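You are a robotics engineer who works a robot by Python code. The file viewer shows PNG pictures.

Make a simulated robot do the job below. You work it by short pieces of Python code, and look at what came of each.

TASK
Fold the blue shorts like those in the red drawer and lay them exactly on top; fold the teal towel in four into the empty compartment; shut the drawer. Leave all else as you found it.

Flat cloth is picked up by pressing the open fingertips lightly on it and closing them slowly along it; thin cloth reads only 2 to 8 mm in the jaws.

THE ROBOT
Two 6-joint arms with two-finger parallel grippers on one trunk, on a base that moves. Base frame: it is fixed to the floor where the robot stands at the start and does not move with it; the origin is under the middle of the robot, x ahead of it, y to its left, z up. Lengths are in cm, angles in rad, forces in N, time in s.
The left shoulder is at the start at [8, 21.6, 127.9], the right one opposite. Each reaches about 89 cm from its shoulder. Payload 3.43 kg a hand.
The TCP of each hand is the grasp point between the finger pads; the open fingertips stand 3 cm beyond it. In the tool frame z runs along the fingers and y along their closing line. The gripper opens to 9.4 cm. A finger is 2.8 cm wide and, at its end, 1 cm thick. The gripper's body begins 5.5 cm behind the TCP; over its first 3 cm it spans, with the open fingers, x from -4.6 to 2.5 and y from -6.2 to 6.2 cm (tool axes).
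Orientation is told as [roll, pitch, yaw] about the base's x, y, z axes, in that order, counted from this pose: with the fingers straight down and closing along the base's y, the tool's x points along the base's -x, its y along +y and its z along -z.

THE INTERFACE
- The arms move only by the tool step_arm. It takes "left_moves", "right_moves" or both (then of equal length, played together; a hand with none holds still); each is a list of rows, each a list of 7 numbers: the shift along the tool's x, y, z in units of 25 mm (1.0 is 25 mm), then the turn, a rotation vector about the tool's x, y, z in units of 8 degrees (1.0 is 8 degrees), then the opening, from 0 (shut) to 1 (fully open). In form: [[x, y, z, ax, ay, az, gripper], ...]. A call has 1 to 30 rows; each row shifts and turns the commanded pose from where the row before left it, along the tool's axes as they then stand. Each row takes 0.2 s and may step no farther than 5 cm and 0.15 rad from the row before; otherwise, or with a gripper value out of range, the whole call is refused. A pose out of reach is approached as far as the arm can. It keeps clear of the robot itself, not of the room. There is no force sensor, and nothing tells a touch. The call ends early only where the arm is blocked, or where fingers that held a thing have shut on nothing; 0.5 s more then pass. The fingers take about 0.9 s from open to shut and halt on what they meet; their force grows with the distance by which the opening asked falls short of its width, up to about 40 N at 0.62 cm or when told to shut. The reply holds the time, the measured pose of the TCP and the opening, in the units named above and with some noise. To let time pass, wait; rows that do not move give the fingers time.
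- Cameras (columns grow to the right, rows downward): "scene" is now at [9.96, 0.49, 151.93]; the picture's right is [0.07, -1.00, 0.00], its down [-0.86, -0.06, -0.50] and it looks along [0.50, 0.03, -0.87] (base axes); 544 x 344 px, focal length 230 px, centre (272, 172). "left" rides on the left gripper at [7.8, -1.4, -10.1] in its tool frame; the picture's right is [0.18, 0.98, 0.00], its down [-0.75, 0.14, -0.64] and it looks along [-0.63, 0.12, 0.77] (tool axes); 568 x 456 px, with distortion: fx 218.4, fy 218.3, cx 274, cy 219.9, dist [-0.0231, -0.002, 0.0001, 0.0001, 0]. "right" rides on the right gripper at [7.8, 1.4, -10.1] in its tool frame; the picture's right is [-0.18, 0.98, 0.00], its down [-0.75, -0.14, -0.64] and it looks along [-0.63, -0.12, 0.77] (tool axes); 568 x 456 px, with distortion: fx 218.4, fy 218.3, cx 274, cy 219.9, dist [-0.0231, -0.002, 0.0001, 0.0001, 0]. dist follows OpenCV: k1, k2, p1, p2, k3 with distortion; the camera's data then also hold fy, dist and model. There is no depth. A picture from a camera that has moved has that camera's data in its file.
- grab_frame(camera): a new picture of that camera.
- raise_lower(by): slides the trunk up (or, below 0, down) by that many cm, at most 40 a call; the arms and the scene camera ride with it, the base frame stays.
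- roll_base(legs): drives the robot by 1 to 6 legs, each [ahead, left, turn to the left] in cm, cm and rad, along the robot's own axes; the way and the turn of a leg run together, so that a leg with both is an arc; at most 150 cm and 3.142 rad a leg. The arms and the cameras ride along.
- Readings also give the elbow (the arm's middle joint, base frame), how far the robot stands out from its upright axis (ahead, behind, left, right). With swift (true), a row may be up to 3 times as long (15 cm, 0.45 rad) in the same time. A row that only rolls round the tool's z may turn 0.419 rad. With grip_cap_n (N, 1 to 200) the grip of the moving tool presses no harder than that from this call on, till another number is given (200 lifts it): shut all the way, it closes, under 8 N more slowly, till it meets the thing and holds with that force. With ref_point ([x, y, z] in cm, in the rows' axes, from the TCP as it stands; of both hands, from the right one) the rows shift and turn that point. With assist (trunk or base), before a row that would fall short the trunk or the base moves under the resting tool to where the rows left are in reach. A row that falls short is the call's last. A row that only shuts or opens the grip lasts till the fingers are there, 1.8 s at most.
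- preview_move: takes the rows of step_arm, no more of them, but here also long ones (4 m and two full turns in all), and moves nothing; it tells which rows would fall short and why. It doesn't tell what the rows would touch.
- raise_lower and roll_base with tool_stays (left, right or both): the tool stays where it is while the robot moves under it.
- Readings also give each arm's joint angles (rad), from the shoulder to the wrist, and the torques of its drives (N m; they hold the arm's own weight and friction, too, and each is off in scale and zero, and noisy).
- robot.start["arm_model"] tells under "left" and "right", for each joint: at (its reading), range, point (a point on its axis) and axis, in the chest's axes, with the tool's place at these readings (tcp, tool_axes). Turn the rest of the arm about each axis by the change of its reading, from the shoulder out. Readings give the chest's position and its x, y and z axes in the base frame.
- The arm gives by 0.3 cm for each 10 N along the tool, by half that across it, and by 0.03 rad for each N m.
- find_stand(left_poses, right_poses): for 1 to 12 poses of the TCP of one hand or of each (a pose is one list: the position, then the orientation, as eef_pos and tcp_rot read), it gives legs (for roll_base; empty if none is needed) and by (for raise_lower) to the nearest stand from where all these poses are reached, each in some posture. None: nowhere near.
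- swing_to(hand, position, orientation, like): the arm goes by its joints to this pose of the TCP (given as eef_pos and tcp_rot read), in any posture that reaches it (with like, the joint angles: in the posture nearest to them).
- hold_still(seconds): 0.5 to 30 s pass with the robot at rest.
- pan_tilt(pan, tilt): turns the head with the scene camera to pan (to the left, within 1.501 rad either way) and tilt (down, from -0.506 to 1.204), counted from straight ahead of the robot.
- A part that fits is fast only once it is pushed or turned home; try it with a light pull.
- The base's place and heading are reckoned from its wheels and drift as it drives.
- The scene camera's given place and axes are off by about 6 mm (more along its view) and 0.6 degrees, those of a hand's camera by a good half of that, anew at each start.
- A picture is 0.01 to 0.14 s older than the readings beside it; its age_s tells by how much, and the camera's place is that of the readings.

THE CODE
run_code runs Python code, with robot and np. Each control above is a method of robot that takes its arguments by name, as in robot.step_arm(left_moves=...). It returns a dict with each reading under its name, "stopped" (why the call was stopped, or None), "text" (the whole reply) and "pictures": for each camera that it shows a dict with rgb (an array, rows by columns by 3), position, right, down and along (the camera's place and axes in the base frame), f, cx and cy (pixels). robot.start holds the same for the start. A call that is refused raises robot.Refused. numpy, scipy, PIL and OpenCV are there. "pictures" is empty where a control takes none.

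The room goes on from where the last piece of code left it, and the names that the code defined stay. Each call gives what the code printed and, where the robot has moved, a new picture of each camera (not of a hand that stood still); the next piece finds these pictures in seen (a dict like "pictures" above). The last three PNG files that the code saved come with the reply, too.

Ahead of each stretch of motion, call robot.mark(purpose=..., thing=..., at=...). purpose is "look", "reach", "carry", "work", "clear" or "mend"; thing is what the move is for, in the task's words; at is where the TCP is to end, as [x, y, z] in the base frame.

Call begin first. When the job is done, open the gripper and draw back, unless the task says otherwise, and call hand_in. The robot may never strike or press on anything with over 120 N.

Request:
begin()

```text
The code runs in /workdir/runs/start0.
t: 0.0
left_eef_pos: [51.32, 28.49, 83.73]
left_tcp_rot: [0.0, -0.002, 0.0]
left_gripper_width: 9.41
left_joint angles: [0.159, 0.279, 0.0, 1.733, 0.0, -2.009, -0.159]
left_joint torques: [0.01, 12.48, -0.28, 6.53, -0.03, 0.13, 0.0]
left_elbow: [21.4, 23.7, 94.1]
right_eef_pos: [38.01, -8.43, 78.79]
right_tcp_rot: [-0.002, 0.002, 0.0]
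right_gripper_width: 9.41
right_joint angles: [-0.414, -0.052, 0.0, 1.986, 0.0, -1.936, 0.412]
right_joint torques: [0.02, 8.42, 0.04, 6.72, 0.0, -0.01, -0.01]
right_elbow: [9.6, -20.8, 91.5]
trunk travel left (down, up): [-61.0, 23.0]
robot x, y, heading: [-0.15, 0.01, 0.001]
stands out: [56.0, 33.0, 35.0, 31.0]
chest position: [0.02, -0.0, 127.88]
chest axes: [[1.0, 0.0, -0.0002], [0.0, 1.0, 0.0], [0.0002, 0.0, 1.0]]
head pan, tilt: [0.07, 1.049]
at 0 s; pictures: scene, right, left
```

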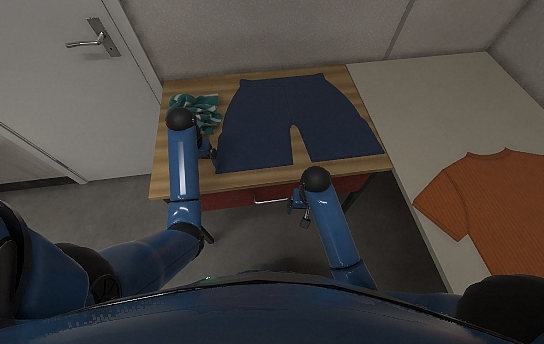

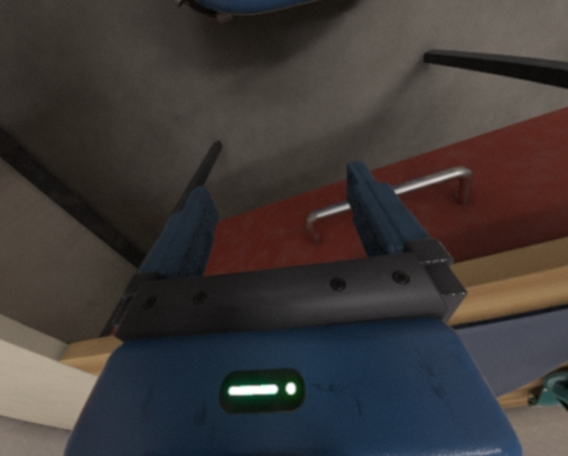

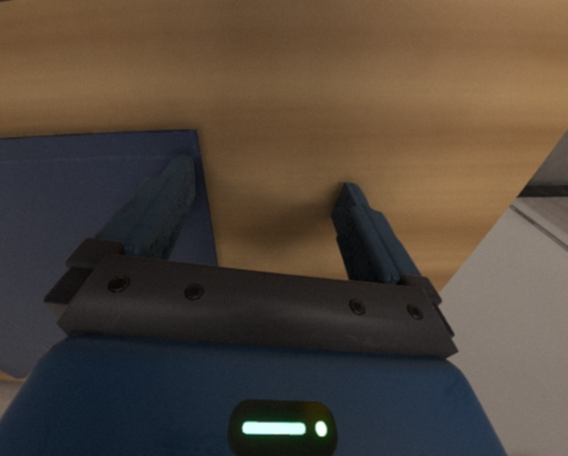

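```python
import numpy as np, cv2, json
from PIL import Image
print(robot.start.keys())
for k,v in robot.start.items():
    if k not in('pictures','text'): print(k, v)
for c,p in robot.start['pictures'].items():
    print(c,{k:(v if k!='rgb' else v.shape) for k,v in p.items()})
p=robot.start['pictures']['scene']
im=Image.fromarray(p['rgb']).crop((130,40,420,240)).resize((1450,1000),Image.LANCZOS); im.save('s0.png')
print([m for m in dir(robot) if not m.startswith('_')])
```

```text
dict_keys(['stopped', 'text', 't', 'left_eef_pos', 'left_tcp_rot', 'left_gripper_width', 'left_joint angles', 'left_joint torques', 'left_elbow', 'right_eef_pos', 'right_tcp_rot', 'right_gripper_width', 'right_joint angles', 'right_joint torques', 'right_elbow', 'trunk travel left (down, up)', 'robot x, y, heading', 'stands out', 'chest position', 'chest axes', 'head pan, tilt', 'pictures', 'arm_model'])
stopped None
t 0.0
left_eef_pos [51.32, 28.49, 83.73]
left_tcp_rot [0.0, -0.002, 0.0]
left_gripper_width 9.41
left_joint angles [0.159, 0.279, 0.0, 1.733, 0.0, -2.009, -0.159]
left_joint torques [0.01, 12.48, -0.28, 6.53, -0.03, 0.13, 0.0]
left_elbow [21.4, 23.7, 94.1]
right_eef_pos [38.01, -8.43, 78.79]
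right_tcp_rot [-0.002, 0.002, 0.0]
right_gripper_width 9.41
right_joint angles [-0.414, -0.052, 0.0, 1.986, 0.0, -1.936, 0.412]
right_joint torques [0.02, 8.42, 0.04, 6.72, 0.0, -0.01, -0.01]
right_elbow [9.6, -20.8, 91.5]
trunk travel left (down, up) [-61.0, 23.0]
robot x, y, heading [-0.15, 0.01, 0.001]
stands out [56.0, 33.0, 35.0, 31.0]
chest position [0.02, -0.0, 127.88]
chest axes [[1.0, 0.0, -0.0002], [0.0, 1.0, 0.0], [0.0002, 0.0, 1.0]]
head pan, tilt [0.07, 1.049]
arm_model {'left': {'at': [0.15865, 0.27855, 0.0, 1.73241, 0.00035, -2.00975, -0.15882], 'range': [[-1.8675, 1.8675], [-1.15192, 2.16421], [0.0, 0.0], [0.03491, 2.56563], [-2.86234, 2.86234], [-2.00713, 2.00713], [-3.00197, 3.00197]], 'point': [[7.97, 21.56, 10.21], [7.98, 21.56, 0.02], [10.93, 22.03, -10.43], [21.34, 23.7, -33.8], [31.97, 25.4, -32.82], [51.26, 28.49, -23.61], [51.27, 28.49, -30.61]], 'axis': [[-0.0002, 0.0, 1.0], [0.158, -0.9874, 0.0], [0.0, 0.0, 0.0], [0.158, -0.9874, 0.0], [-0.8932, -0.1429, -0.4264], [0.1579, -0.9875, 0.0003], [-0.0016, 0.0, 1.0]], 'slides': [False, False, False, False, False, False, False], 'tcp': [51.29, 28.49, -44.11], 'tool_axes': [[-1.0, 0.0002, -0.0016], [0.0002, 1.0, 0.0], [0.0016, 0.0, -1.0]]}, 'right': {'at': [-0.41277, -0.05271, 0.0, 1.98601, -0.00035, -1.93592, 0.41242], 'range': [[-1.8675, 1.8675], [-1.15192, 2.16421], [0.0, 0.0], [0.03491, 2.56563], [-2.86234, 2.86234], [-2.00713, 2.00713], [-3.00197, 3.00197]], 'point': [[7.97, -21.57, 10.21], [7.98, -21.57, 0.02], [7.45, -21.8, -10.84], [9.62, -20.85, -36.37], [19.53, -16.51, -36.22], [38.02, -8.41, -28.56], [38.01, -8.42, -35.56]], 'axis': [[0.0002, 0.0, -1.0], [0.4012, -0.916, 0.0], [0.0, 0.0, 0.0], [0.4012, -0.916, 0.0], [0.8564, 0.3751, 0.3548], [0.4011, -0.9161, 0.0003], [-0.0021, -0.0013, -1.0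]], 'slides': [False, False, False, False, False, False, False], 'tcp': [37.98, -8.44, -49.06], 'tool_axes': [[-1.0, -0.0002, 0.0021], [-0.0002, 1.0, -0.0013], [-0.0021, -0.0013, -1.0]]}}
scene {'position': array([  9.96,   0.49, 151.93]), 'right': array([ 0.0699, -0.9976,  0.    ]), 'down': array([-0.8648, -0.0607, -0.4984]), 'along': array([ 0.4971,  0.0348, -0.867 ]), 'f': 229.8, 'cx': 272.0, 'cy': 172.0, 'age_s': 0.03, 'rgb': (344, 544, 3)}
right {'position': array([30.3 , -7.09, 88.93]), 'right': array([ 0.1837,  0.9829, -0.0027]), 'down': array([ 0.7546, -0.1393,  0.6412]), 'along': array([ 0.6299, -0.1198, -0.7673]), 'f': 218.4, 'cx': 274.0, 'cy': 219.9, 'fy': 218.3, 'dist': array([-0.0231, -0.002 ,  0.0001,  0.0001,  0.    ]), 'model': 'radial', 'age_s': 0.037, 'rgb': (456, 568, 3)}
left {'position': array([43.54, 26.99, 93.79]), 'right': array([-0.184 ,  0.9829, -0.0016]), 'down': array([0.7522, 0.1419, 0.6435]), 'along': array([ 0.6328,  0.1172, -0.7655]), 'f': 218.4, 'cx': 274.0, 'cy': 219.9, 'fy': 218.3, 'dist': array([-0.0231, -0.002 ,  0.0001,  0.0001,  0.    ]), 'model': 'radial', 'age_s': 0.03, 'rgb': (456, 568, 3)}
['Refused', 'start']
at 0 s; pictures: s0.png
```

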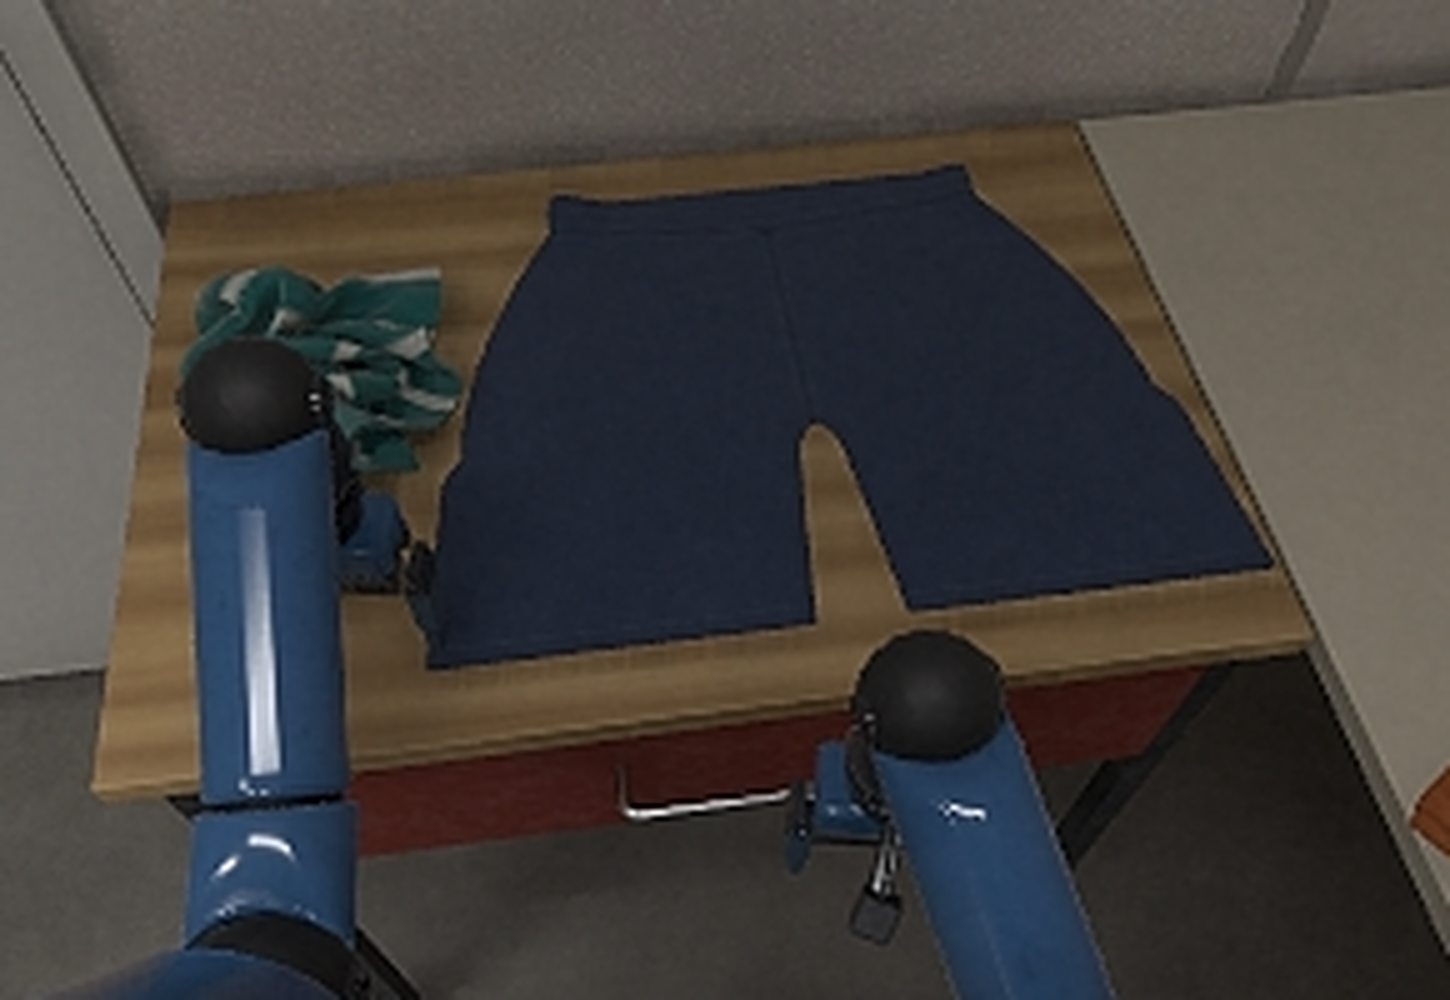

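```python
from scipy.spatial.transform import Rotation as Rot
def ray(p,u,v):
    if 'dist' in p:
        K=np.array([[p['f'],0,p['cx']],[0,p.get('fy',p['f']),p['cy']],[0,0,1.]])
        x,y=cv2.undistortPoints(np.array([[[u,v]]],float),K,np.array(p['dist'],float))[0,0]
    else:
        x=(u-p['cx'])/p['f'];y=(v-p['cy'])/p['f']
    d=np.array(p['along'])+x*np.array(p['right'])+y*np.array(p['down'])
    return np.array(p['position'],float),d/np.linalg.norm(d)
def onz(p,u,v,z):
    o,d=ray(p,u,v);return o+d*(z-o[2])/d[2]
def proj(p,P):
    P=np.atleast_2d(np.array(P,float))-p['position']
    x=P@p['right'];y=P@p['down'];z=P@p['along']
    x=x/z;y=y/z
    if 'dist' in p:
        k=p['dist'];r2=x*x+y*y;s=1+k[0]*r2+k[1]*r2*r2+k[4]*r2**3
        x,y=x*s+2*k[2]*x*y+k[3]*(r2+2*x*x),y*s+k[2]*(r2+2*y*y)+2*k[3]*x*y
    return np.stack([x*p['f']+p['cx'],y*p.get('fy',p['f'])+p['cy']],-1)
def tri(*obs):
    A=np.zeros((3,3));b=np.zeros(3);rs=[]
    for p,u,v in obs:
        o,d=ray(p,u,v);M=np.eye(3)-np.outer(d,d);A+=M;b+=M@o;rs.append((o,M))
    X=np.linalg.solve(A,b)
    return X.round(2),[round(float(np.linalg.norm(M@(X-o))),2) for o,M in rs]
def crop(p,box,s,name,gain=1.0,grid=0):
    a=p['rgb'] if isinstance(p,dict) else p
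    a=np.clip(255*(a/255.)**(1/gain),0,255).astype(np.uint8)
    im=Image.fromarray(a).crop(box).resize((int((box[2]-box[0])*s),int((box[3]-box[1])*s)),Image.BICUBIC)
    a=np.array(im)
    if grid:
        for u in range((box[0]//grid+1)*grid,box[2],grid):
            X=int((u+.5-box[0])*s);cv2.line(a,(X,0),(X,8),(255,255,0),1);cv2.putText(a,str(u),(X-12,20),0,.4,(255,255,0),1)
        for v in range((box[1]//grid+1)*grid,box[3],grid):
            Y=int((v+.5-box[1])*s);cv2.line(a,(0,Y),(8,Y),(255,255,0),1);cv2.putText(a,str(v),(10,Y+4),0,.4,(255,255,0),1)
    Image.fromarray(a).save(name)
S0=robot.start['pictures']
sc,R0,L0=S0['scene'],S0['right'],S0['left']
print(tri((sc,215.1,173.3),(L0,196.5,129)))
print('handle left bend',tri((sc,255,202),(R0,467,172)))
print('handle left foot',tri((sc,254,194),(R0,463,201)))
crop(R0,(250,100,568,330),4,'a.png',1.5,20)
crop(sc,(230,170,340,230),10,'b.png',1.5,10)
```

```text
(array([48.35, 23.38, 81.28]), [0.17, 0.17])
handle left bend (array([43.2 ,  9.33, 70.15]), [0.02, 0.02])
handle left foot (array([46.51, 10.01, 70.35]), [0.09, 0.09])
at 0 s; pictures: a.png, b.png
```

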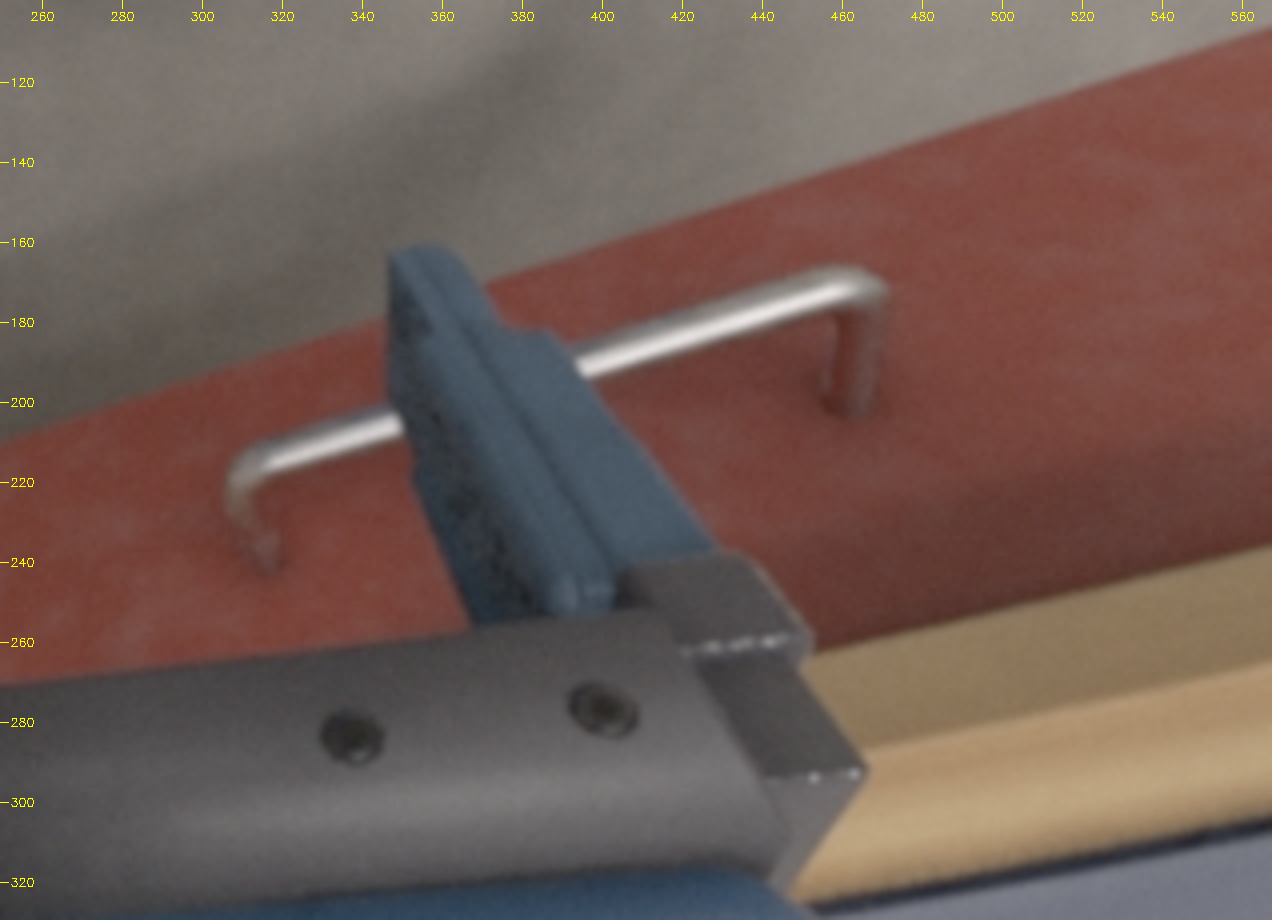

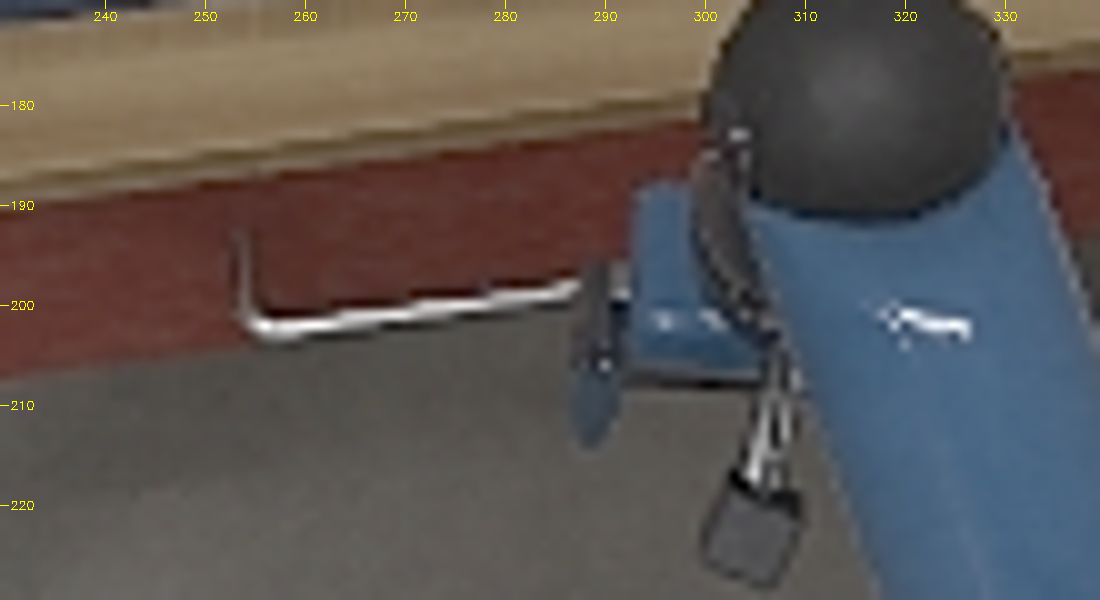

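```python
crop(R0,(0,230,568,456),2.6,'a.png',1.5,20)
crop(L0,(0,0,568,456),2.2,'b.png',1.5,40)
crop(sc,(140,50,410,220),5.5,'c.png',1.5,10)
```

```text
at 0 s; pictures: a.png, b.png, c.png
```

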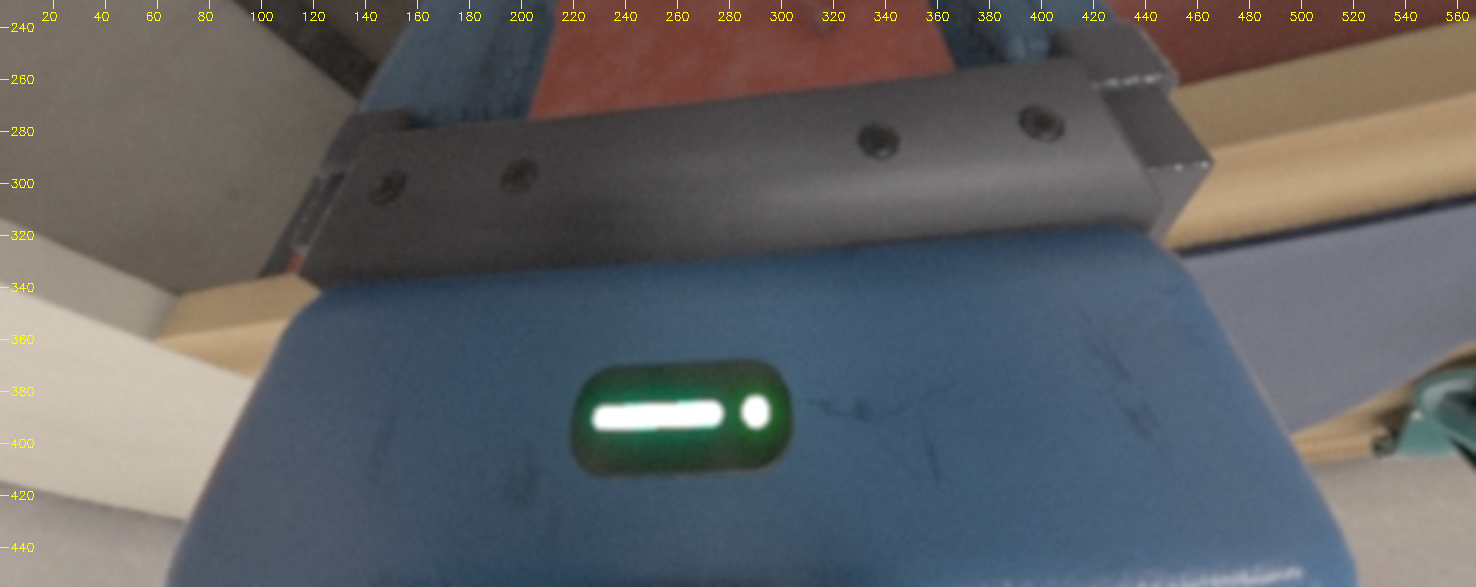

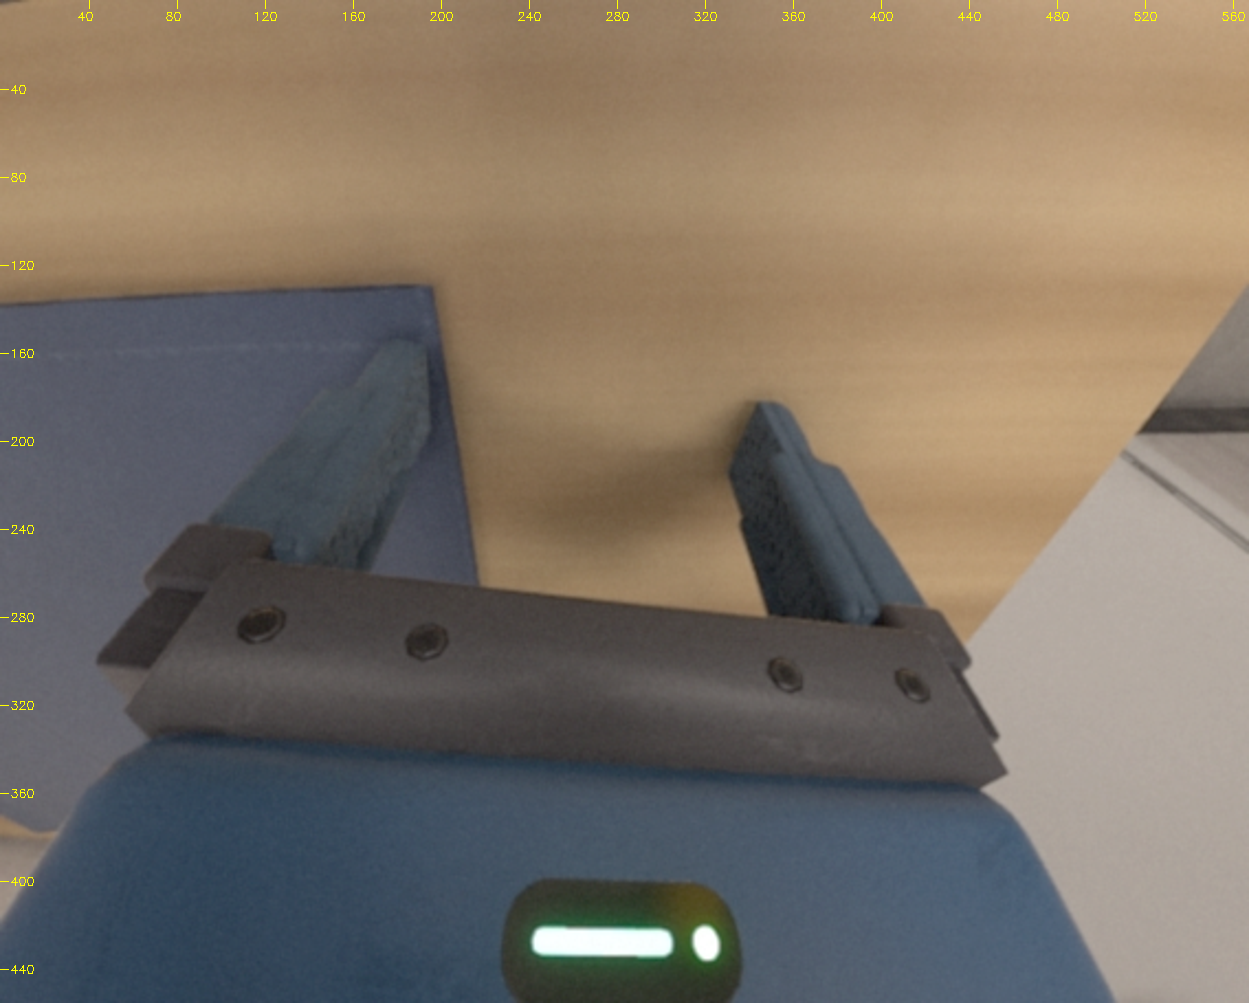

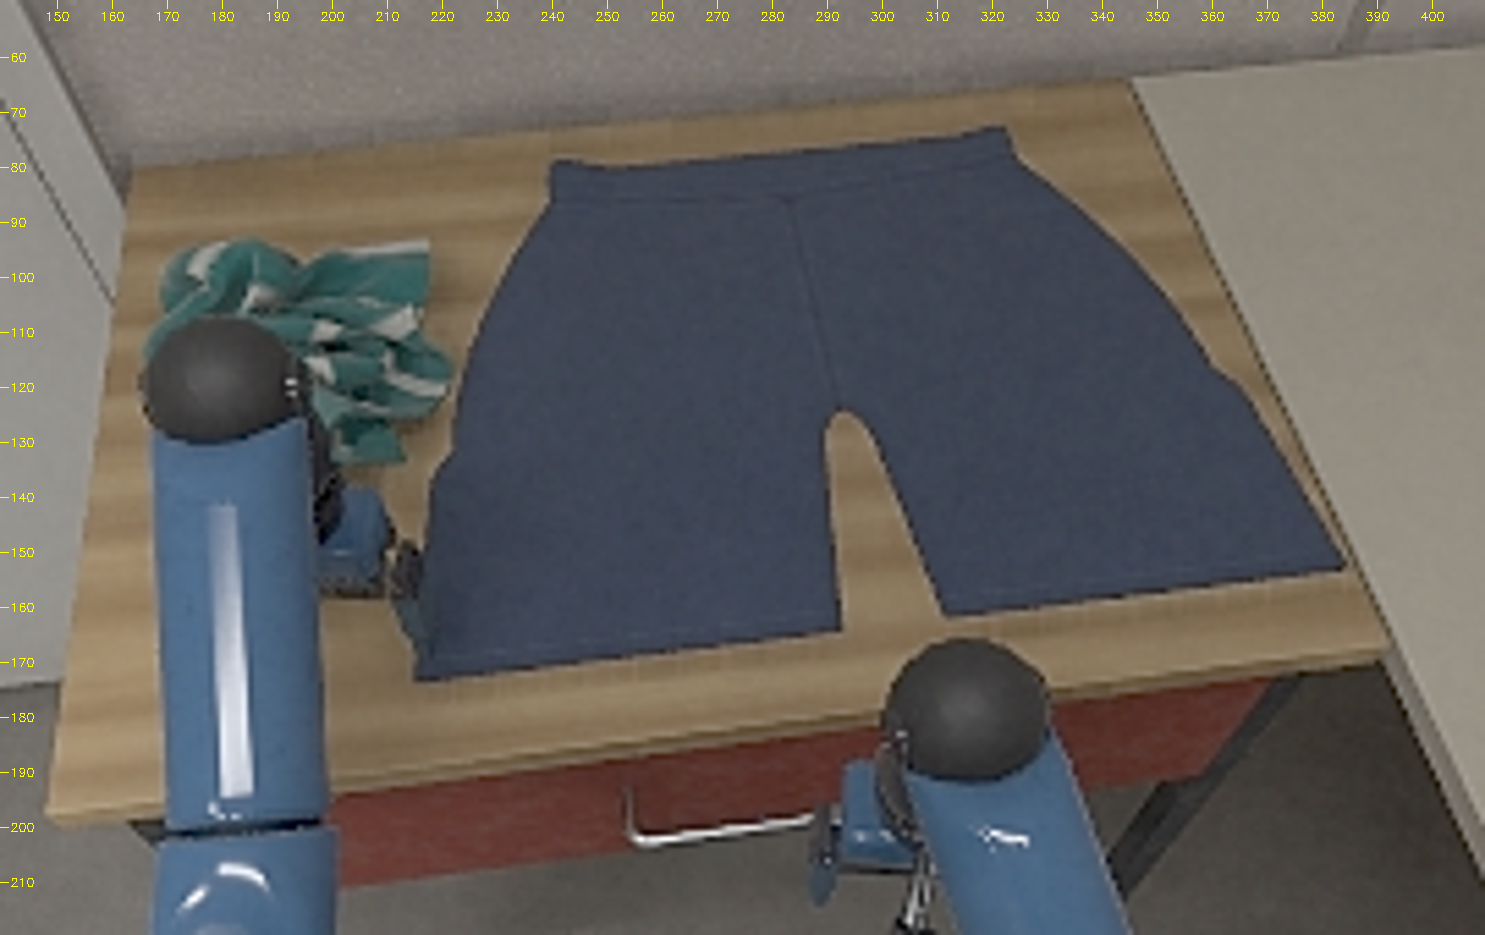

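```python
np.set_printoptions(precision=2,suppress=True,linewidth=160)
print(tri((sc,392,167),(R0,59,361)))
for z in (78,79,80,80.5,81):
    print('z',z)
    print(' sc table',[onz(sc,*q,z)[:2] for q in [(148.5,197),(392,167),(345,64),(163.5,80)]])
    print(' sc shorts',[onz(sc,*q,z)[:2] for q in [(215.1,173.5),(292.5,164),(311,162),(384,153),(322.5,72.5),(240,78.5),(293,124)]])
    print(' R0 front edge',[onz(R0,*q,z)[:2] for q in [(59,361),(465,288),(566,265)]],'hem',[onz(R0,*q,z)[:2] for q in [(460,326),(566,304)]])
    print(' L0 hem',[onz(L0,*q,z)[:2] for q in [(196.5,129),(2,137)]],'left edge',[onz(L0,*q,z)[:2] for q in [(566,130),(442,290)]],'front',onz(L0,8,0,z)[:2])
print(proj(L0,[[51.32-1.4,28.49+4.7,80.73],[51.32-1.4,28.49-4.7,80.73],[51.32+1.4,28.49+4.7,80.73]]))
print(proj(sc,[[51.32,28.49-5.2,80.73],[38.01,-8.43+5.2,75.79]]))
```

```text
(array([ 56.35, -40.39,  79.85]), [0.13, 0.13])
z 78
 sc table [array([39.29, 45.78]), array([ 57.66, -41.37]), array([118.12, -29.14]), array([99.71, 59.21])]
 sc shorts [array([50.24, 24.4 ]), array([56.38, -4.04]), array([ 57.76, -11.04]), array([ 63.91, -39.47]), array([110.65, -17.46]), array([103.37,  22.57]), array([76.26, -3.74])]
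 R0 front edge [array([ 61.43, -47.13]), array([50.31,  6.73]), array([48.57, 14.4 ])] hem [array([58.63,  9.17]), array([56.09, 19.14])]
 L0 hem [array([49.38, 22.51]), array([52.4 ,  7.97])] left edge [array([44.15, 48.85]), array([64.38, 53.46])] front [44.05 12.51]
z 79
 sc table [array([38.89, 45.17]), array([ 57.02, -40.81]), array([116.66, -28.74]), array([98.5 , 58.41])]
 sc shorts [array([49.7 , 24.07]), array([55.75, -3.98]), array([ 57.12, -10.89]), array([ 63.18, -38.93]), array([109.29, -17.22]), array([102.11,  22.28]), array([75.36, -3.69])]
 R0 front edge [array([ 58.59, -43.47]), array([48.48,  5.47]), array([46.9 , 12.44])] hem [array([56.04,  7.68]), array([53.73, 16.74])]
 L0 hem [array([49.01, 22.79]), array([51.84,  9.18])] left edge [array([44.12, 47.47]), array([63.06, 51.79])] front [44.02 13.42]
z 80
 sc table [array([38.49, 44.55]), array([ 56.37, -40.24]), array([115.19, -28.34]), array([97.28, 57.62])]
 sc shorts [array([49.15, 23.75]), array([55.12, -3.92]), array([ 56.47, -10.73]), array([ 62.46, -38.39]), array([107.93, -16.98]), array([100.84,  21.98]), array([74.46, -3.63])]
 R0 front edge [array([ 55.74, -39.81]), array([46.65,  4.2 ]), array([45.23, 10.47])] hem [array([53.45,  6.19]), array([51.37, 14.34])]
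 L0 hem [array([48.64, 23.08]), array([51.28, 10.38])] left edge [array([44.08, 46.08]), array([61.74, 50.11])] front [43.98 14.34]
z 80.5
 sc table [array([38.3 , 44.25]), array([ 56.05, -39.96]), array([114.46, -28.14]), array([96.68, 57.22])]
 sc shorts [array([48.88, 23.59]), array([54.81, -3.89]), array([ 56.15, -10.65]), array([ 62.09, -38.12]), array([107.24, -16.86]), array([100.21,  21.83]), array([74.01, -3.6 ])]
 R0 front edge [array([ 54.31, -37.97]), array([45.73,  3.57]), array([44.39,  9.49])] hem [array([52.15,  5.45]), array([50.19, 13.14])]
 L0 hem [array([48.46, 23.22]), array([51.  , 10.98])] left edge [array([44.06, 45.39]), array([61.08, 49.27])] front [43.97 14.8 ]
z 81
 sc table [array([38.1 , 43.94]), array([ 55.73, -39.68]), array([113.73, -27.93]), array([96.07, 56.82])]
 sc shorts [array([48.61, 23.43]), array([54.49, -3.86]), array([ 55.82, -10.57]), array([ 61.73, -37.85]), array([106.56, -16.74]), array([99.58, 21.68]), array([73.57, -3.57])]
 R0 front edge [array([ 52.89, -36.14]), array([44.82,  2.94]), array([43.56,  8.5 ])] hem [array([50.85,  4.7 ]), array([49.01, 11.94])]
 L0 hem [array([48.27, 23.36]), array([50.72, 11.59])] left edge [array([44.04, 44.7 ]), array([60.42, 48.43])] front [43.95 15.26]
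[[346.86 179.74]
 [205.59 155.33]
 [332.37 211.74]]
[[217.09 167.39]
 [288.33 212.06]]
at 0 s; pictures: none, as the robot has not moved
```

```python
from scipy.optimize import least_squares
from scipy.spatial.transform import Slerp
RD=np.diag([-1.,1,-1])
def rpy2R(r): return Rot.from_euler('xyz',r).as_matrix()@RD
def R2rpy(R): return Rot.from_matrix(R@RD).as_euler('xyz')
ZT=80.3
TF={'o':np.array([47.3,2.15]),'a':0.207}
def Rz(a): return Rot.from_euler('z',a).as_matrix()
def T(u,v,z): return Rz(TF['a'])@np.array([u,v,z],float)+np.r_[TF['o'],0]
def Ti(P): return (np.array(P,float)-np.r_[TF['o'],0])@Rz(TF['a'])
def ori(yaw=0,tilt=0,az=0):
    """table-frame orientation: spin by yaw (deg), then lean fingers by tilt (deg) toward azimuth az (deg from +u)"""
    a=np.radians(az); ax=np.array([np.sin(a),-np.cos(a),0])
    return Rz(TF['a'])@Rot.from_rotvec(ax*np.radians(tilt)).as_matrix()@Rz(np.radians(yaw))@RD
ST={'r':robot.start}
GR={'left':1.0,'right':1.0}
def upd(r):
    if 'left_eef_pos' in r: ST['r']=r
    return r
def pose(h):
    r=ST['r'];return np.array(r[h+'_eef_pos'],float),rpy2R(r[h+'_tcp_rot'])
def show():
    r=ST['r']
    print('t',r['t'],'stopped',r['stopped'],'base',r['robot x, y, heading'],'baseT',Ti(r['chest position']),'out',r['stands out'])
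    for h in('left','right'):
        p,R=pose(h);Rt=Rz(-TF['a'])@R
        print(' ',h,'T',Ti(p),'z',Rt[:,2],'y',Rt[:,1],'w',r[h+'_gripper_width'],'elb',Ti(r[h+'_elbow']),'q',r[h+'_joint angles'],'tq',r[h+'_joint torques'])
AM=robot.start['arm_model']
def fk(h,q,full=False):
    m=AM[h];R=np.eye(3);t=np.zeros(3);pts=[]
    for i in range(7):
        pt=np.array(m['point'][i]);pts.append(R@pt+t)
        ax=np.array(m['axis'][i])
        if not ax.any(): continue
        Ri=Rot.from_rotvec(ax/np.linalg.norm(ax)*(q[i]-m['at'][i])).as_matrix()
        t=t+R@(pt-Ri@pt);R=R@Ri
    P=R@np.array(m['tcp'])+t;RR=R@np.array(m['tool_axes']).T
    return (P,RR,pts) if full else (P,RR)
IDX=[0,1,3,4,5,6]
def ik(h,P,R,stand=None,q0=None):
    """stand=(u,v,shoulder z[,heading]) in the table frame"""
    if stand is None:
        c=np.array(ST['r']['chest position']);C=np.array(ST['r']['chest axes']).T
    else:
        c=T(*stand[:3]);C=Rz(TF['a']+(stand[3] if len(stand)>3 else 0))
    Pc=C.T@(P-c);Rc=C.T@R
    rg=np.array(AM[h]['range'])[IDX]
    q0=np.array(ST['r'][h+'_joint angles'] if q0 is None else q0,float)
    def f(x):
        q=np.zeros(7);q[IDX]=x;p,r=fk(h,q)
        return np.r_[p-Pc,20*Rot.from_matrix(r@Rc.T).as_rotvec()]
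    s=least_squares(f,np.clip(q0[IDX],rg[:,0]+1e-3,rg[:,1]-1e-3),bounds=(rg[:,0],rg[:,1]))
    q=np.zeros(7);q[IDX]=s.x;pts=fk(h,q,True)[2]
    return q,float(np.linalg.norm(s.fun)),Ti(C@pts[3]+c),Ti(C@pts[5]+c)
def interp(p0,R0_,g0,wps):
    """wps: (P,R,g,n). returns list of (P,R,g)"""
    out=[]
    for P,R,g,n in wps:
        P=p0 if P is None else np.array(P,float);R=R0_ if R is None else R;g=g0 if g is None else g
        rv=Rot.from_matrix(R0_.T@R).as_rotvec()
        for k in range(1,n+1):
            s=k/n;out.append((p0+(P-p0)*s,R0_@Rot.from_rotvec(rv*s).as_matrix(),g0+(g-g0)*s))
        p0,R0_,g0=P,R,g
    return out
def torows(p,R,seq):
    rows=[]
    for P,Q,g in seq:
        d=R.T@(P-p);rv=Rot.from_matrix(R.T@Q).as_rotvec()
        rows.append([*map(float,d/2.5),*map(float,rv/np.radians(8)),float(np.clip(g,0,1))]);p,R=P,Q
    return rows
def build(left=None,right=None,start=None):
    seqs={}
    for h,w in(('left',left),('right',right)):
        if w:
            p,R=(start or {}).get(h) or pose(h)
            seqs[h]=(p,R,interp(p,R,GR[h],w))
    n=max(len(s[2]) for s in seqs.values())
    for h,(p,R,s) in seqs.items():
        while len(s)<n: s.append(s[-1])
    return seqs
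def check(left=None,right=None,every=3):
    seqs=build(left,right);kw={}
    for h,(p,R,s) in seqs.items():
        rows=np.array(torows(p,R,s));kw[h+'_moves']=rows.tolist()[:30]
        print(h,'rows',len(rows),'max step',round(np.linalg.norm(rows[:,:3],axis=1).max()*2.5,2),'max turn',round(np.linalg.norm(rows[:,3:6],axis=1).max()*np.radians(8),3))
        q=None
        for i,(P,Q,g) in enumerate(s):
            q,e,el,wr=ik(h,P,Q,q0=q)
            if i%every==every-1 or i==len(s)-1 or e>0.3: print('  ',i,Ti(P),'err %.2f'%e,'q',q[IDX],'elb',el,'wr',wr)
    print(robot.preview_move(**kw)['text'][:700])
CMD={}
def go(left=None,right=None,cmd=False,**kw):
    seqs=build(left,right,CMD if cmd else None)
    rows={h:torows(*s) for h,s in seqs.items()}
    n=len(next(iter(rows.values())))
    for i in range(0,n,30):
        r=upd(robot.step_arm(**{h+'_moves':x[i:i+30] for h,x in rows.items()},**kw))
        for h,s in seqs.items():
            e=s[2][min(i+30,n)-1];GR[h]=e[2];CMD[h]=(e[0],e[1])
        if r['stopped']: print('STOPPED',r['text']);break
    show();return r
def mark(purpose,thing,at): robot.mark(purpose=purpose,thing=thing,at=[round(float(x),1) for x in at])
print('handle',Ti(onz(R0,310,218,70.2)),Ti(onz(R0,466,172,70.2)),Ti(onz(R0,315,240,70.2)),Ti(onz(R0,463,201,70.2)))
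print('robot',Ti([0,0,0]))
for q in [(215.1,173.5),(292.5,164),(311,162),(384,153),(322.5,72.5),(240,78.5),(293,124),(221,134),(362,118)]: print(Ti(onz(sc,*q,ZT+.2)))
for yaw in(90,-90):
  for u in(-9,-3,-20,-33):
    print(yaw,u,ik('right',T(u,-1,70.5),ori(yaw,55),stand=(-72,7,127.9)))
```

```text
handle [-2.83 -7.77 70.2 ] [-2.64  7.75 70.2 ] [ 0.73 -8.19 70.2 ] [ 1.09  7.92 70.2 ]
robot [-46.73   7.62   0.  ]
[ 5.95 20.66 80.5 ]
[ 6.11 -7.45 80.5 ]
[  6.03 -14.35  80.5 ]
[  6.2  -42.45  80.5 ]
[ 54.76 -30.92  80.5 ]
[55.83  8.38 80.5 ]
[ 24.96 -11.12  80.5 ]
[23.75 18.08 80.5 ]
[ 24.26 -40.04  80.5 ]
90 -9 (array([-0.34,  0.19,  0.  ,  1.15, -0.62, -0.49, -0.81]), 4.23881351707874e-14, array([-54.17, -11.07,  93.02]), array([-25.8 ,  -1.  ,  82.25]))
90 -3 (array([-0.3 ,  0.39,  0.  ,  0.85, -0.68, -0.39, -0.75]), 9.805204343969452e-15, array([-47.45,  -9.49,  95.87]), array([-19.8 ,  -1.  ,  82.25]))
90 -20 (array([-0.46, -0.11,  0.  ,  1.5 , -0.7 , -0.6 , -0.69]), 2.4772031381975703e-12, array([-64.19, -14.65,  91.49]), array([-36.8 ,  -1.  ,  82.25]))
90 -33 (array([-0.76, -0.39,  0.  ,  1.74, -0.93, -0.79, -0.32]), 9.23665706255056e-15, array([-71.58, -21.78,  93.02]), array([-49.8 ,  -1.  ,  82.25]))
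-90 -9 (array([-0.34,  0.19,  0.  ,  1.15, -0.62, -0.49,  2.33]), 6.35581775713536e-11, array([-54.17, -11.07,  93.02]), array([-25.79,  -1.  ,  82.26]))
-90 -3 (array([-0.3 ,  0.39,  0.  ,  0.85, -0.68, -0.39,  2.39]), 2.031334119285197e-12, array([-47.45,  -9.49,  95.87]), array([-19.79,  -1.  ,  82.26]))
-90 -20 (array([-0.46, -0.11,  0.  ,  1.5 , -0.7 , -0.6 ,  2.45]), 1.2967739595922027e-12, array([-64.19, -14.65,  91.49]), array([-36.79,  -1.  ,  82.26]))
-90 -33 (array([-0.76, -0.39,  0.  ,  1.74, -0.93, -0.79,  2.83]), 5.729903024305369e-13, array([-71.59, -21.78,  93.02]), array([-49.79,  -1.  ,  82.26]))
at 0 s; pictures: none, as the robot has not moved
```

```python
def base_leg(u,v,head=0.):
    x,y,h=ST['r']['robot x, y, heading'];G=T(u,v,0)[:2];th=TF['a']+head-h
    d=Rz(-(h+th/2))[:2,:2]@(G-np.array([x,y]))/(np.sinc(th/2/np.pi))
    return [float(d[0]),float(d[1]),float(th)]
def drive(u,v,head=0.,**kw):
    r=upd(robot.roll_base(legs=[base_leg(u,v,head)],**kw));CMD.clear();show();return r
def snap(c): return robot.grab_frame(camera=c)['pictures'][c]
p,R=pose('left')
mark('clear','table',p+[0,-3,15])
go(left=[(p+[0,0,4],None,None,1),(p+[0,-3,15],None,None,3)])
mark('reach','red drawer',T(-11,-1,72))
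drive(-70,5)
check(right=[(T(-11,-1,73),ori(90,55),0.55,14)])
```

```text
t 0.8 stopped None base [-0.15, 0.01, 0.001] baseT [-46.7    7.61 127.88] out [56.0, 33.0, 35.0, 31.0]
  left T [ 9.47 24.95 83.83] z [ 0. -0. -1.] y [0.21 0.98 0.  ] w 9.41 elb [-20.82  26.39  94.1 ] q [0.159, 0.283, 0.0, 1.73, 0.0, -2.012, -0.159] tq [0.25, 12.38, -0.12, 6.64, -0.05, 0.12, 0.01]
  right T [-11.26  -8.45  78.75] z [-0. -0. -1.] y [ 0.21  0.98 -0.  ] w 9.41 elb [-41.61 -14.71  91.5 ] q [-0.412, -0.052, 0.0, 1.984, 0.0, -1.936, 0.412] tq [-0.21, 8.7, -0.01, 7.05, 0.04, -0.01, 0.02]
t 3.1 stopped None base [-22.41, -7.38, 0.197] baseT [-70.17   4.84 127.88] out [56.0, 41.0, 35.0, 33.0]
  left T [-18.64  32.93  83.86] z [ 0. -0. -1.] y [0.01 1.   0.  ] w 9.41 elb [-48.71  28.36  94.1 ] q [0.159, 0.279, 0.0, 1.737, 0.0, -2.011, -0.159] tq [0.64, 12.4, -0.24, 6.6, -0.05, 0.22, 0.03]
  right T [-32.25  -3.89  78.76] z [-0. -0. -1.] y [ 0.01  1.   -0.  ] w 9.41 elb [-60.71 -16.12  91.5 ] q [-0.412, -0.052, 0.0, 1.984, 0.0, -1.936, 0.412] tq [-0.24, 8.18, 0.27, 6.54, 0.03, 0.01, -0.01]
right rows 14 max step 1.59 max turn 0.128
   2 [-27.69  -3.27  77.53] err 0.00 q [-0.49 -0.    1.87 -0.21 -1.77  0.13] elb [-59.18 -15.12  91.64] wr [-31.36  -0.5   97.51]
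   5 [-23.14  -2.65  76.29] err 0.00 q [-0.53  0.02  1.76 -0.37 -1.53 -0.13] elb [-58.52 -14.55  91.74] wr [-31.     1.44  94.78]
   8 [-18.59  -2.03  75.06] err 0.00 q [-0.54  0.03  1.64 -0.5  -1.24 -0.37] elb [-58.12 -14.32  91.8 ] wr [-30.5    1.78  91.3 ]
   11 [-14.04  -1.41  73.82] err 0.00 q [-0.49  0.06  1.49 -0.59 -0.89 -0.61] elb [-57.3  -14.14  91.91] wr [-29.27   0.56  87.4 ]
   13 [-11.  -1.  73.] err 0.00 q [-0.44  0.09  1.37 -0.61 -0.63 -0.8 ] elb [-56.09 -13.93  92.12] wr [-27.79  -1.    84.75]
every row is in reach
at 3 s; pictures: scene, right, left
```

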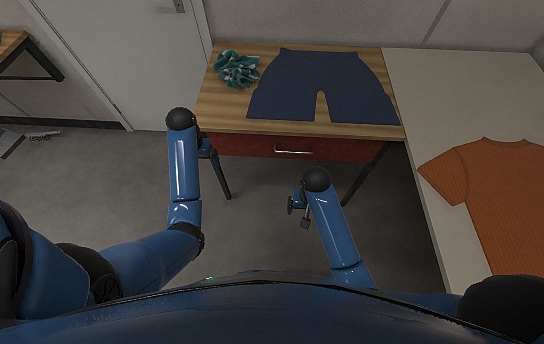

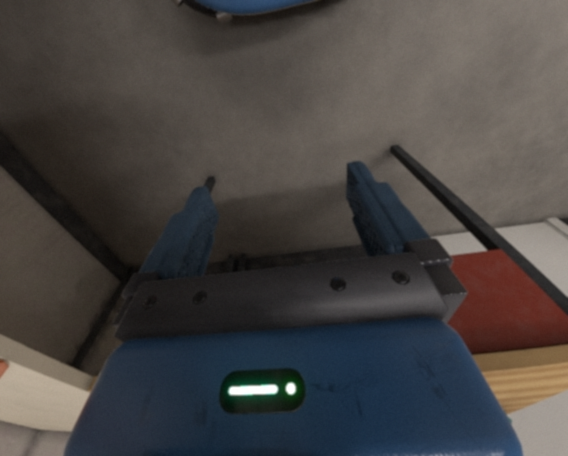

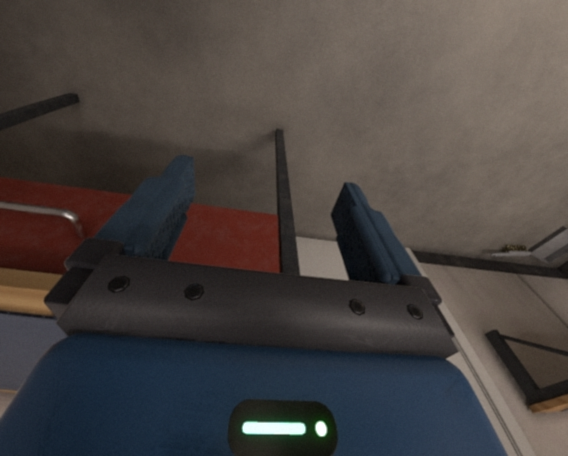

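```python
def go(left=None,right=None,cmd=False,force=False,**kw):
    seqs=build(left,right,CMD if cmd else None)
    rows={h:torows(*s) for h,s in seqs.items()}
    n=len(next(iter(rows.values())))
    for i in range(0,n,30):
        mv={h+'_moves':x[i:i+30] for h,x in rows.items()}
        if not force:
            t=robot.preview_move(**mv)['text']
            if 'every row is in reach' not in t: raise RuntimeError(t)
        r=upd(robot.step_arm(**mv,**kw))
        bad=False
        for h,s in seqs.items():
            e=s[2][min(i+30,n)-1];GR[h]=e[2];CMD[h]=(e[0],e[1])
            d=Ti(pose(h)[0])-Ti(e[0])
            if np.linalg.norm(d)>0.25: print('  off',h,d)
            if np.linalg.norm(d)>2.5: bad=True
        first=r['text'].split('\n')[0]
        if not first.startswith('t:'): print('TEXT',first)
        if r['stopped'] or bad:
            show();raise RuntimeError(r['text'][:400])
    show();return r
sc1=seen['scene'];L1=seen['left']
crop(sc1,(180,30,420,170),6,'a.png',1.5,10)
for q in [(246,118.5),(315,122),(331,122.5),(399,125),(357.5,51.5),(280.5,47.5),(321,90)]: print(Ti(onz(sc1,*q,ZT+.2)))
print(Ti(tri((sc1,275,150),(L1,76,214))[0]))
check(left=[(T(-26,29,97),ori(0,22),1,14)],right=[(T(-11,-1,74.5),ori(90,55),0.55,14)])
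```

```text
[ 5.57 20.14 80.5 ]
[ 5.44 -8.31 80.5 ]
[  5.57 -14.83  80.5 ]
[  5.95 -42.32  80.5 ]
[ 54.69 -31.54  80.5 ]
[55.66  8.05 80.5 ]
[ 24.71 -11.59  80.5 ]
[-2.93  7.49 70.69]
left rows 14 max step 1.11 max turn 0.027
   0 [-19.16  32.65  84.8 ] err 0.30 q [ 0.16  0.25  1.8   0.01 -2.01 -0.15] elb [-49.54  28.21  93.73] wr [-19.99  32.63 105.1 ]
   1 [-19.69  32.37  85.74] err 0.52 q [ 0.15  0.23  1.86  0.01 -2.01 -0.15] elb [-50.36  28.05  93.44] wr [-21.22  32.33 105.87]
   2 [-20.22  32.09  86.68] err 0.72 q [ 0.15  0.21  1.92  0.01 -2.01 -0.14] elb [-51.14  27.91  93.17] wr [-22.44  32.03 106.64]
   3 [-20.74  31.81  87.61] err 0.89 q [ 0.15  0.18  1.97  0.02 -2.01 -0.14] elb [-51.89  27.77  92.94] wr [-23.65  31.74 107.39]
   4 [-21.27  31.53  88.55] err 1.05 q [ 0.14  0.16  2.03  0.02 -2.01 -0.13] elb [-52.6   27.63  92.74] wr [-24.85  31.44 108.14]
   5 [-21.79  31.25  89.49] err 1.19 q [ 0.14  0.14  2.08  0.03 -2.01 -0.12] elb [-53.28  27.51  92.56] wr [-26.03  31.15 108.87]
   6 [-22.32  30.97  90.43] err 1.31 q [ 0.14  0.12  2.13  0.03 -2.01 -0.12] elb [-53.93  27.39  92.4 ] wr [-27.2   30.86 109.6 ]
   7 [-22.85  30.69  91.37] err 1.42 q [ 0.13  0.11  2.18  0.03 -2.01 -0.11] elb [-54.54  27.28  92.26] wr [-28.36  30.57 110.31]
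   8 [-23.37  30.4   92.31] err 1.52 q [ 0.13  0.09  2.23  0.03 -2.01 -0.1 ] elb [-55.13  27.18  92.14] wr [-29.51  30.29 111.01]
   9 [-23.9   30.12  93.25] err 1.61 q [ 0.12  0.07  2.27  0.04 -2.01 -0.1 ] elb [-55.68  27.08  92.04] wr [-30.64  30.   111.7 ]
   10 [-24.42  29.84  94.18] err 1.69 q [ 0.12  0.06  2.32  0.04 -2.01 -0.09] elb [-56.2   26.99  91.95] wr [-31.77  29.72 112.38]
   11 [-24.95  29.56  95.12] err 1.77 q [ 0.11  0.05  2.36  0.04 -2.01 -0.08] elb [-56.7   26.91  91.87] wr [-32.88  29.44 113.04]
   12 [-25.47  29.28  96.06] err 1.84 q [ 0.11  0.03  2.41  0.04 -2.01 -0.07] elb [-57.16  26.83  91.8 ] wr [-33.97  29.16 113.69]
   13 [-26.  29.  97.] err 1.91 q [ 0.1   0.02  2.45  0.04 -2.01 -0.07] elb [-57.6   26.76  91.75] wr [-35.06  28.88 114.32]
right rows 14 max step 1.56 max turn 0.128
   2 [-27.69  -3.27  77.85] err 0.00 q [-0.49 -0.    1.88 -0.21 -1.78  0.13] elb [-59.13 -15.09  91.65] wr [-31.36  -0.5   97.83]
   5 [-23.14  -2.65  76.93] err 0.00 q [-0.53  0.02  1.78 -0.37 -1.55 -0.14] elb [-58.46 -14.52  91.74] wr [-31.     1.44  95.42]
   8 [-18.59  -2.03  76.02] err 0.00 q [-0.54  0.03  1.67 -0.49 -1.26 -0.38] elb [-58.12 -14.32  91.8 ] wr [-30.5    1.78  92.27]
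   11 [-14.04  -1.41  75.11] err 0.00 q [-0.49  0.05  1.54 -0.57 -0.92 -0.64] elb [-57.44 -14.21  91.89] wr [-29.27   0.56  88.69]
   13 [-11.   -1.   74.5] err 0.00 q [-0.44  0.08  1.42 -0.58 -0.67 -0.84] elb [-56.39 -14.06  92.06] wr [-27.79  -1.    86.25]
left hand would fall short: row 2, 4, 6, 8, 10, 12, 14 (row 2: joint 5 at its end (1 is at the shoulder); short by 1.3 cm and 0.017 rad; the last pose is in reach with the trunk moved by 5.0 cm; with assist the robot looks for a place from which the rows are in reach)
at 3 s; pictures: scene, a.png
```

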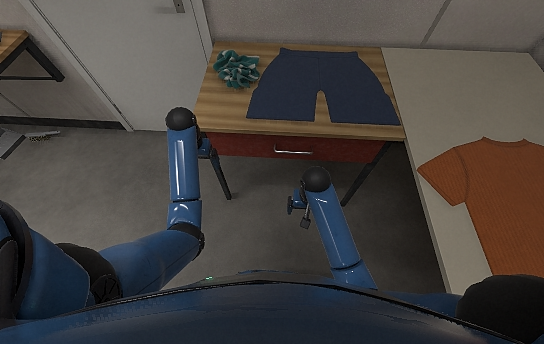

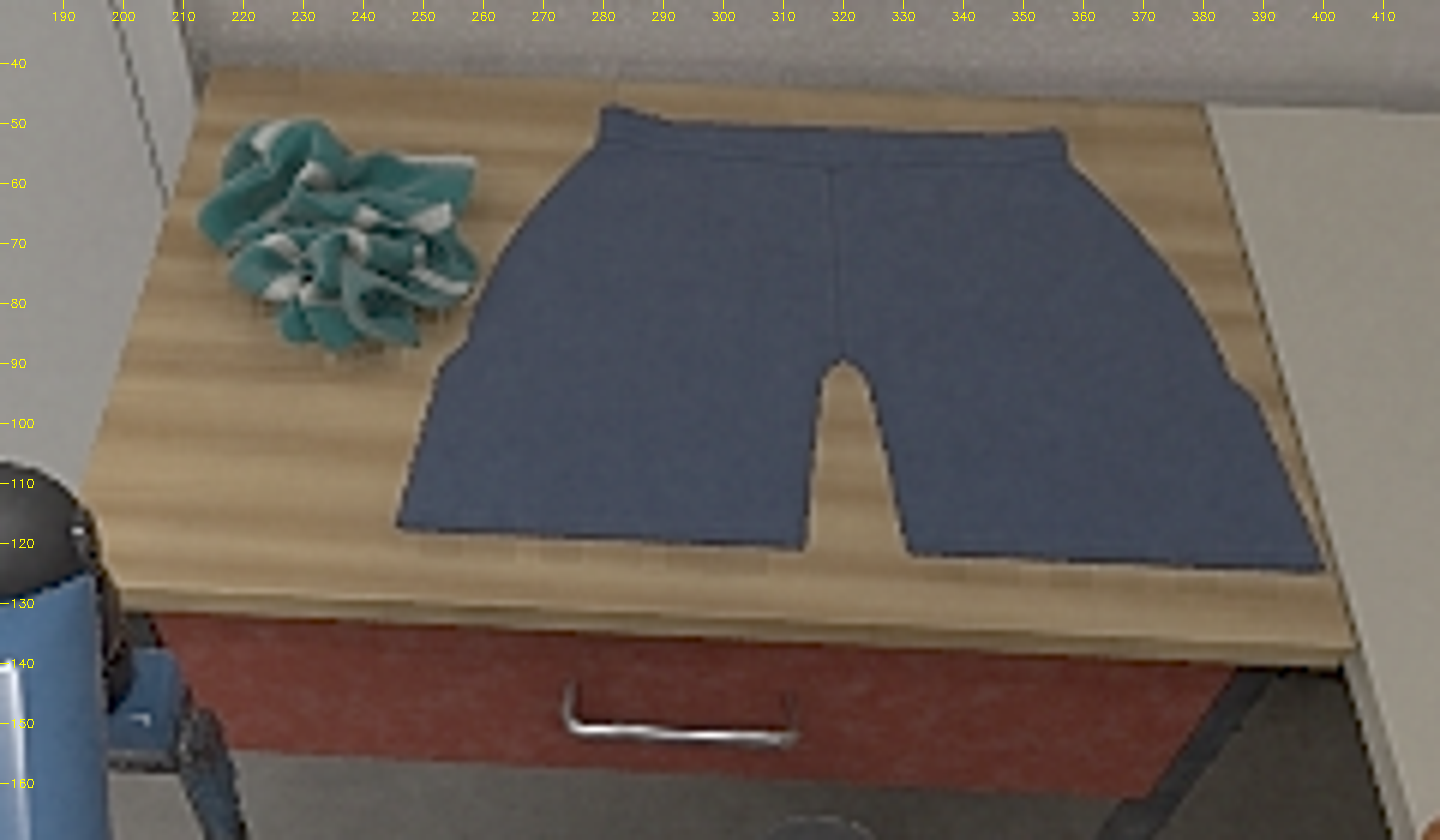

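```python
mark('reach','red drawer',T(-3.3,-0.5,70.8))
r=go(right=[(T(-10,-0.5,75.3),ori(90,55),0.5,12)])
R2=r['pictures']['right']
a=R2['rgb'].copy()
for v in np.arange(-7.5,7.6,2.5):
    x,y=proj(R2,T(-2.8,v,70.3))[0];cv2.circle(a,(int(round(x)),int(round(y))),2,(0,255,0),-1)
crop(a,(100,40,480,320),3.5,'a.png',1.3,20)
```

```text
t 6.1 stopped None base [-22.39, -7.37, 0.197] baseT [-70.17   4.85 127.88] out [65.0, 41.0, 35.0, 33.0]
  left T [-18.63  32.95  83.85] z [ 0. -0. -1.] y [0.01 1.   0.  ] w 9.41 elb [-48.61  28.35  94.1 ] q [0.159, 0.279, 0.0, 1.737, 0.0, -2.011, -0.159] tq [0.31, 12.59, -0.04, 6.4, -0.07, 0.12, 0.04]
  right T [-9.99 -0.48 75.36] z [ 0.82  0.   -0.57] y [-0.57 -0.   -0.82] w 4.7 elb [-55.49 -13.64  92.3 ] q [-0.438, 0.106, 0.0, 1.419, -0.565, -0.688, -0.86] tq [-0.3, 12.16, 0.27, 7.86, -0.41, 0.63, 0.04]
Traceback (most recent call last):
  File "code8", line 4, in <module>
    R2=r['pictures']['right']
       ~~~~~~~~~~~~~^^^^^^^^^
KeyError: 'right'
at 6 s; pictures: scene, right
```

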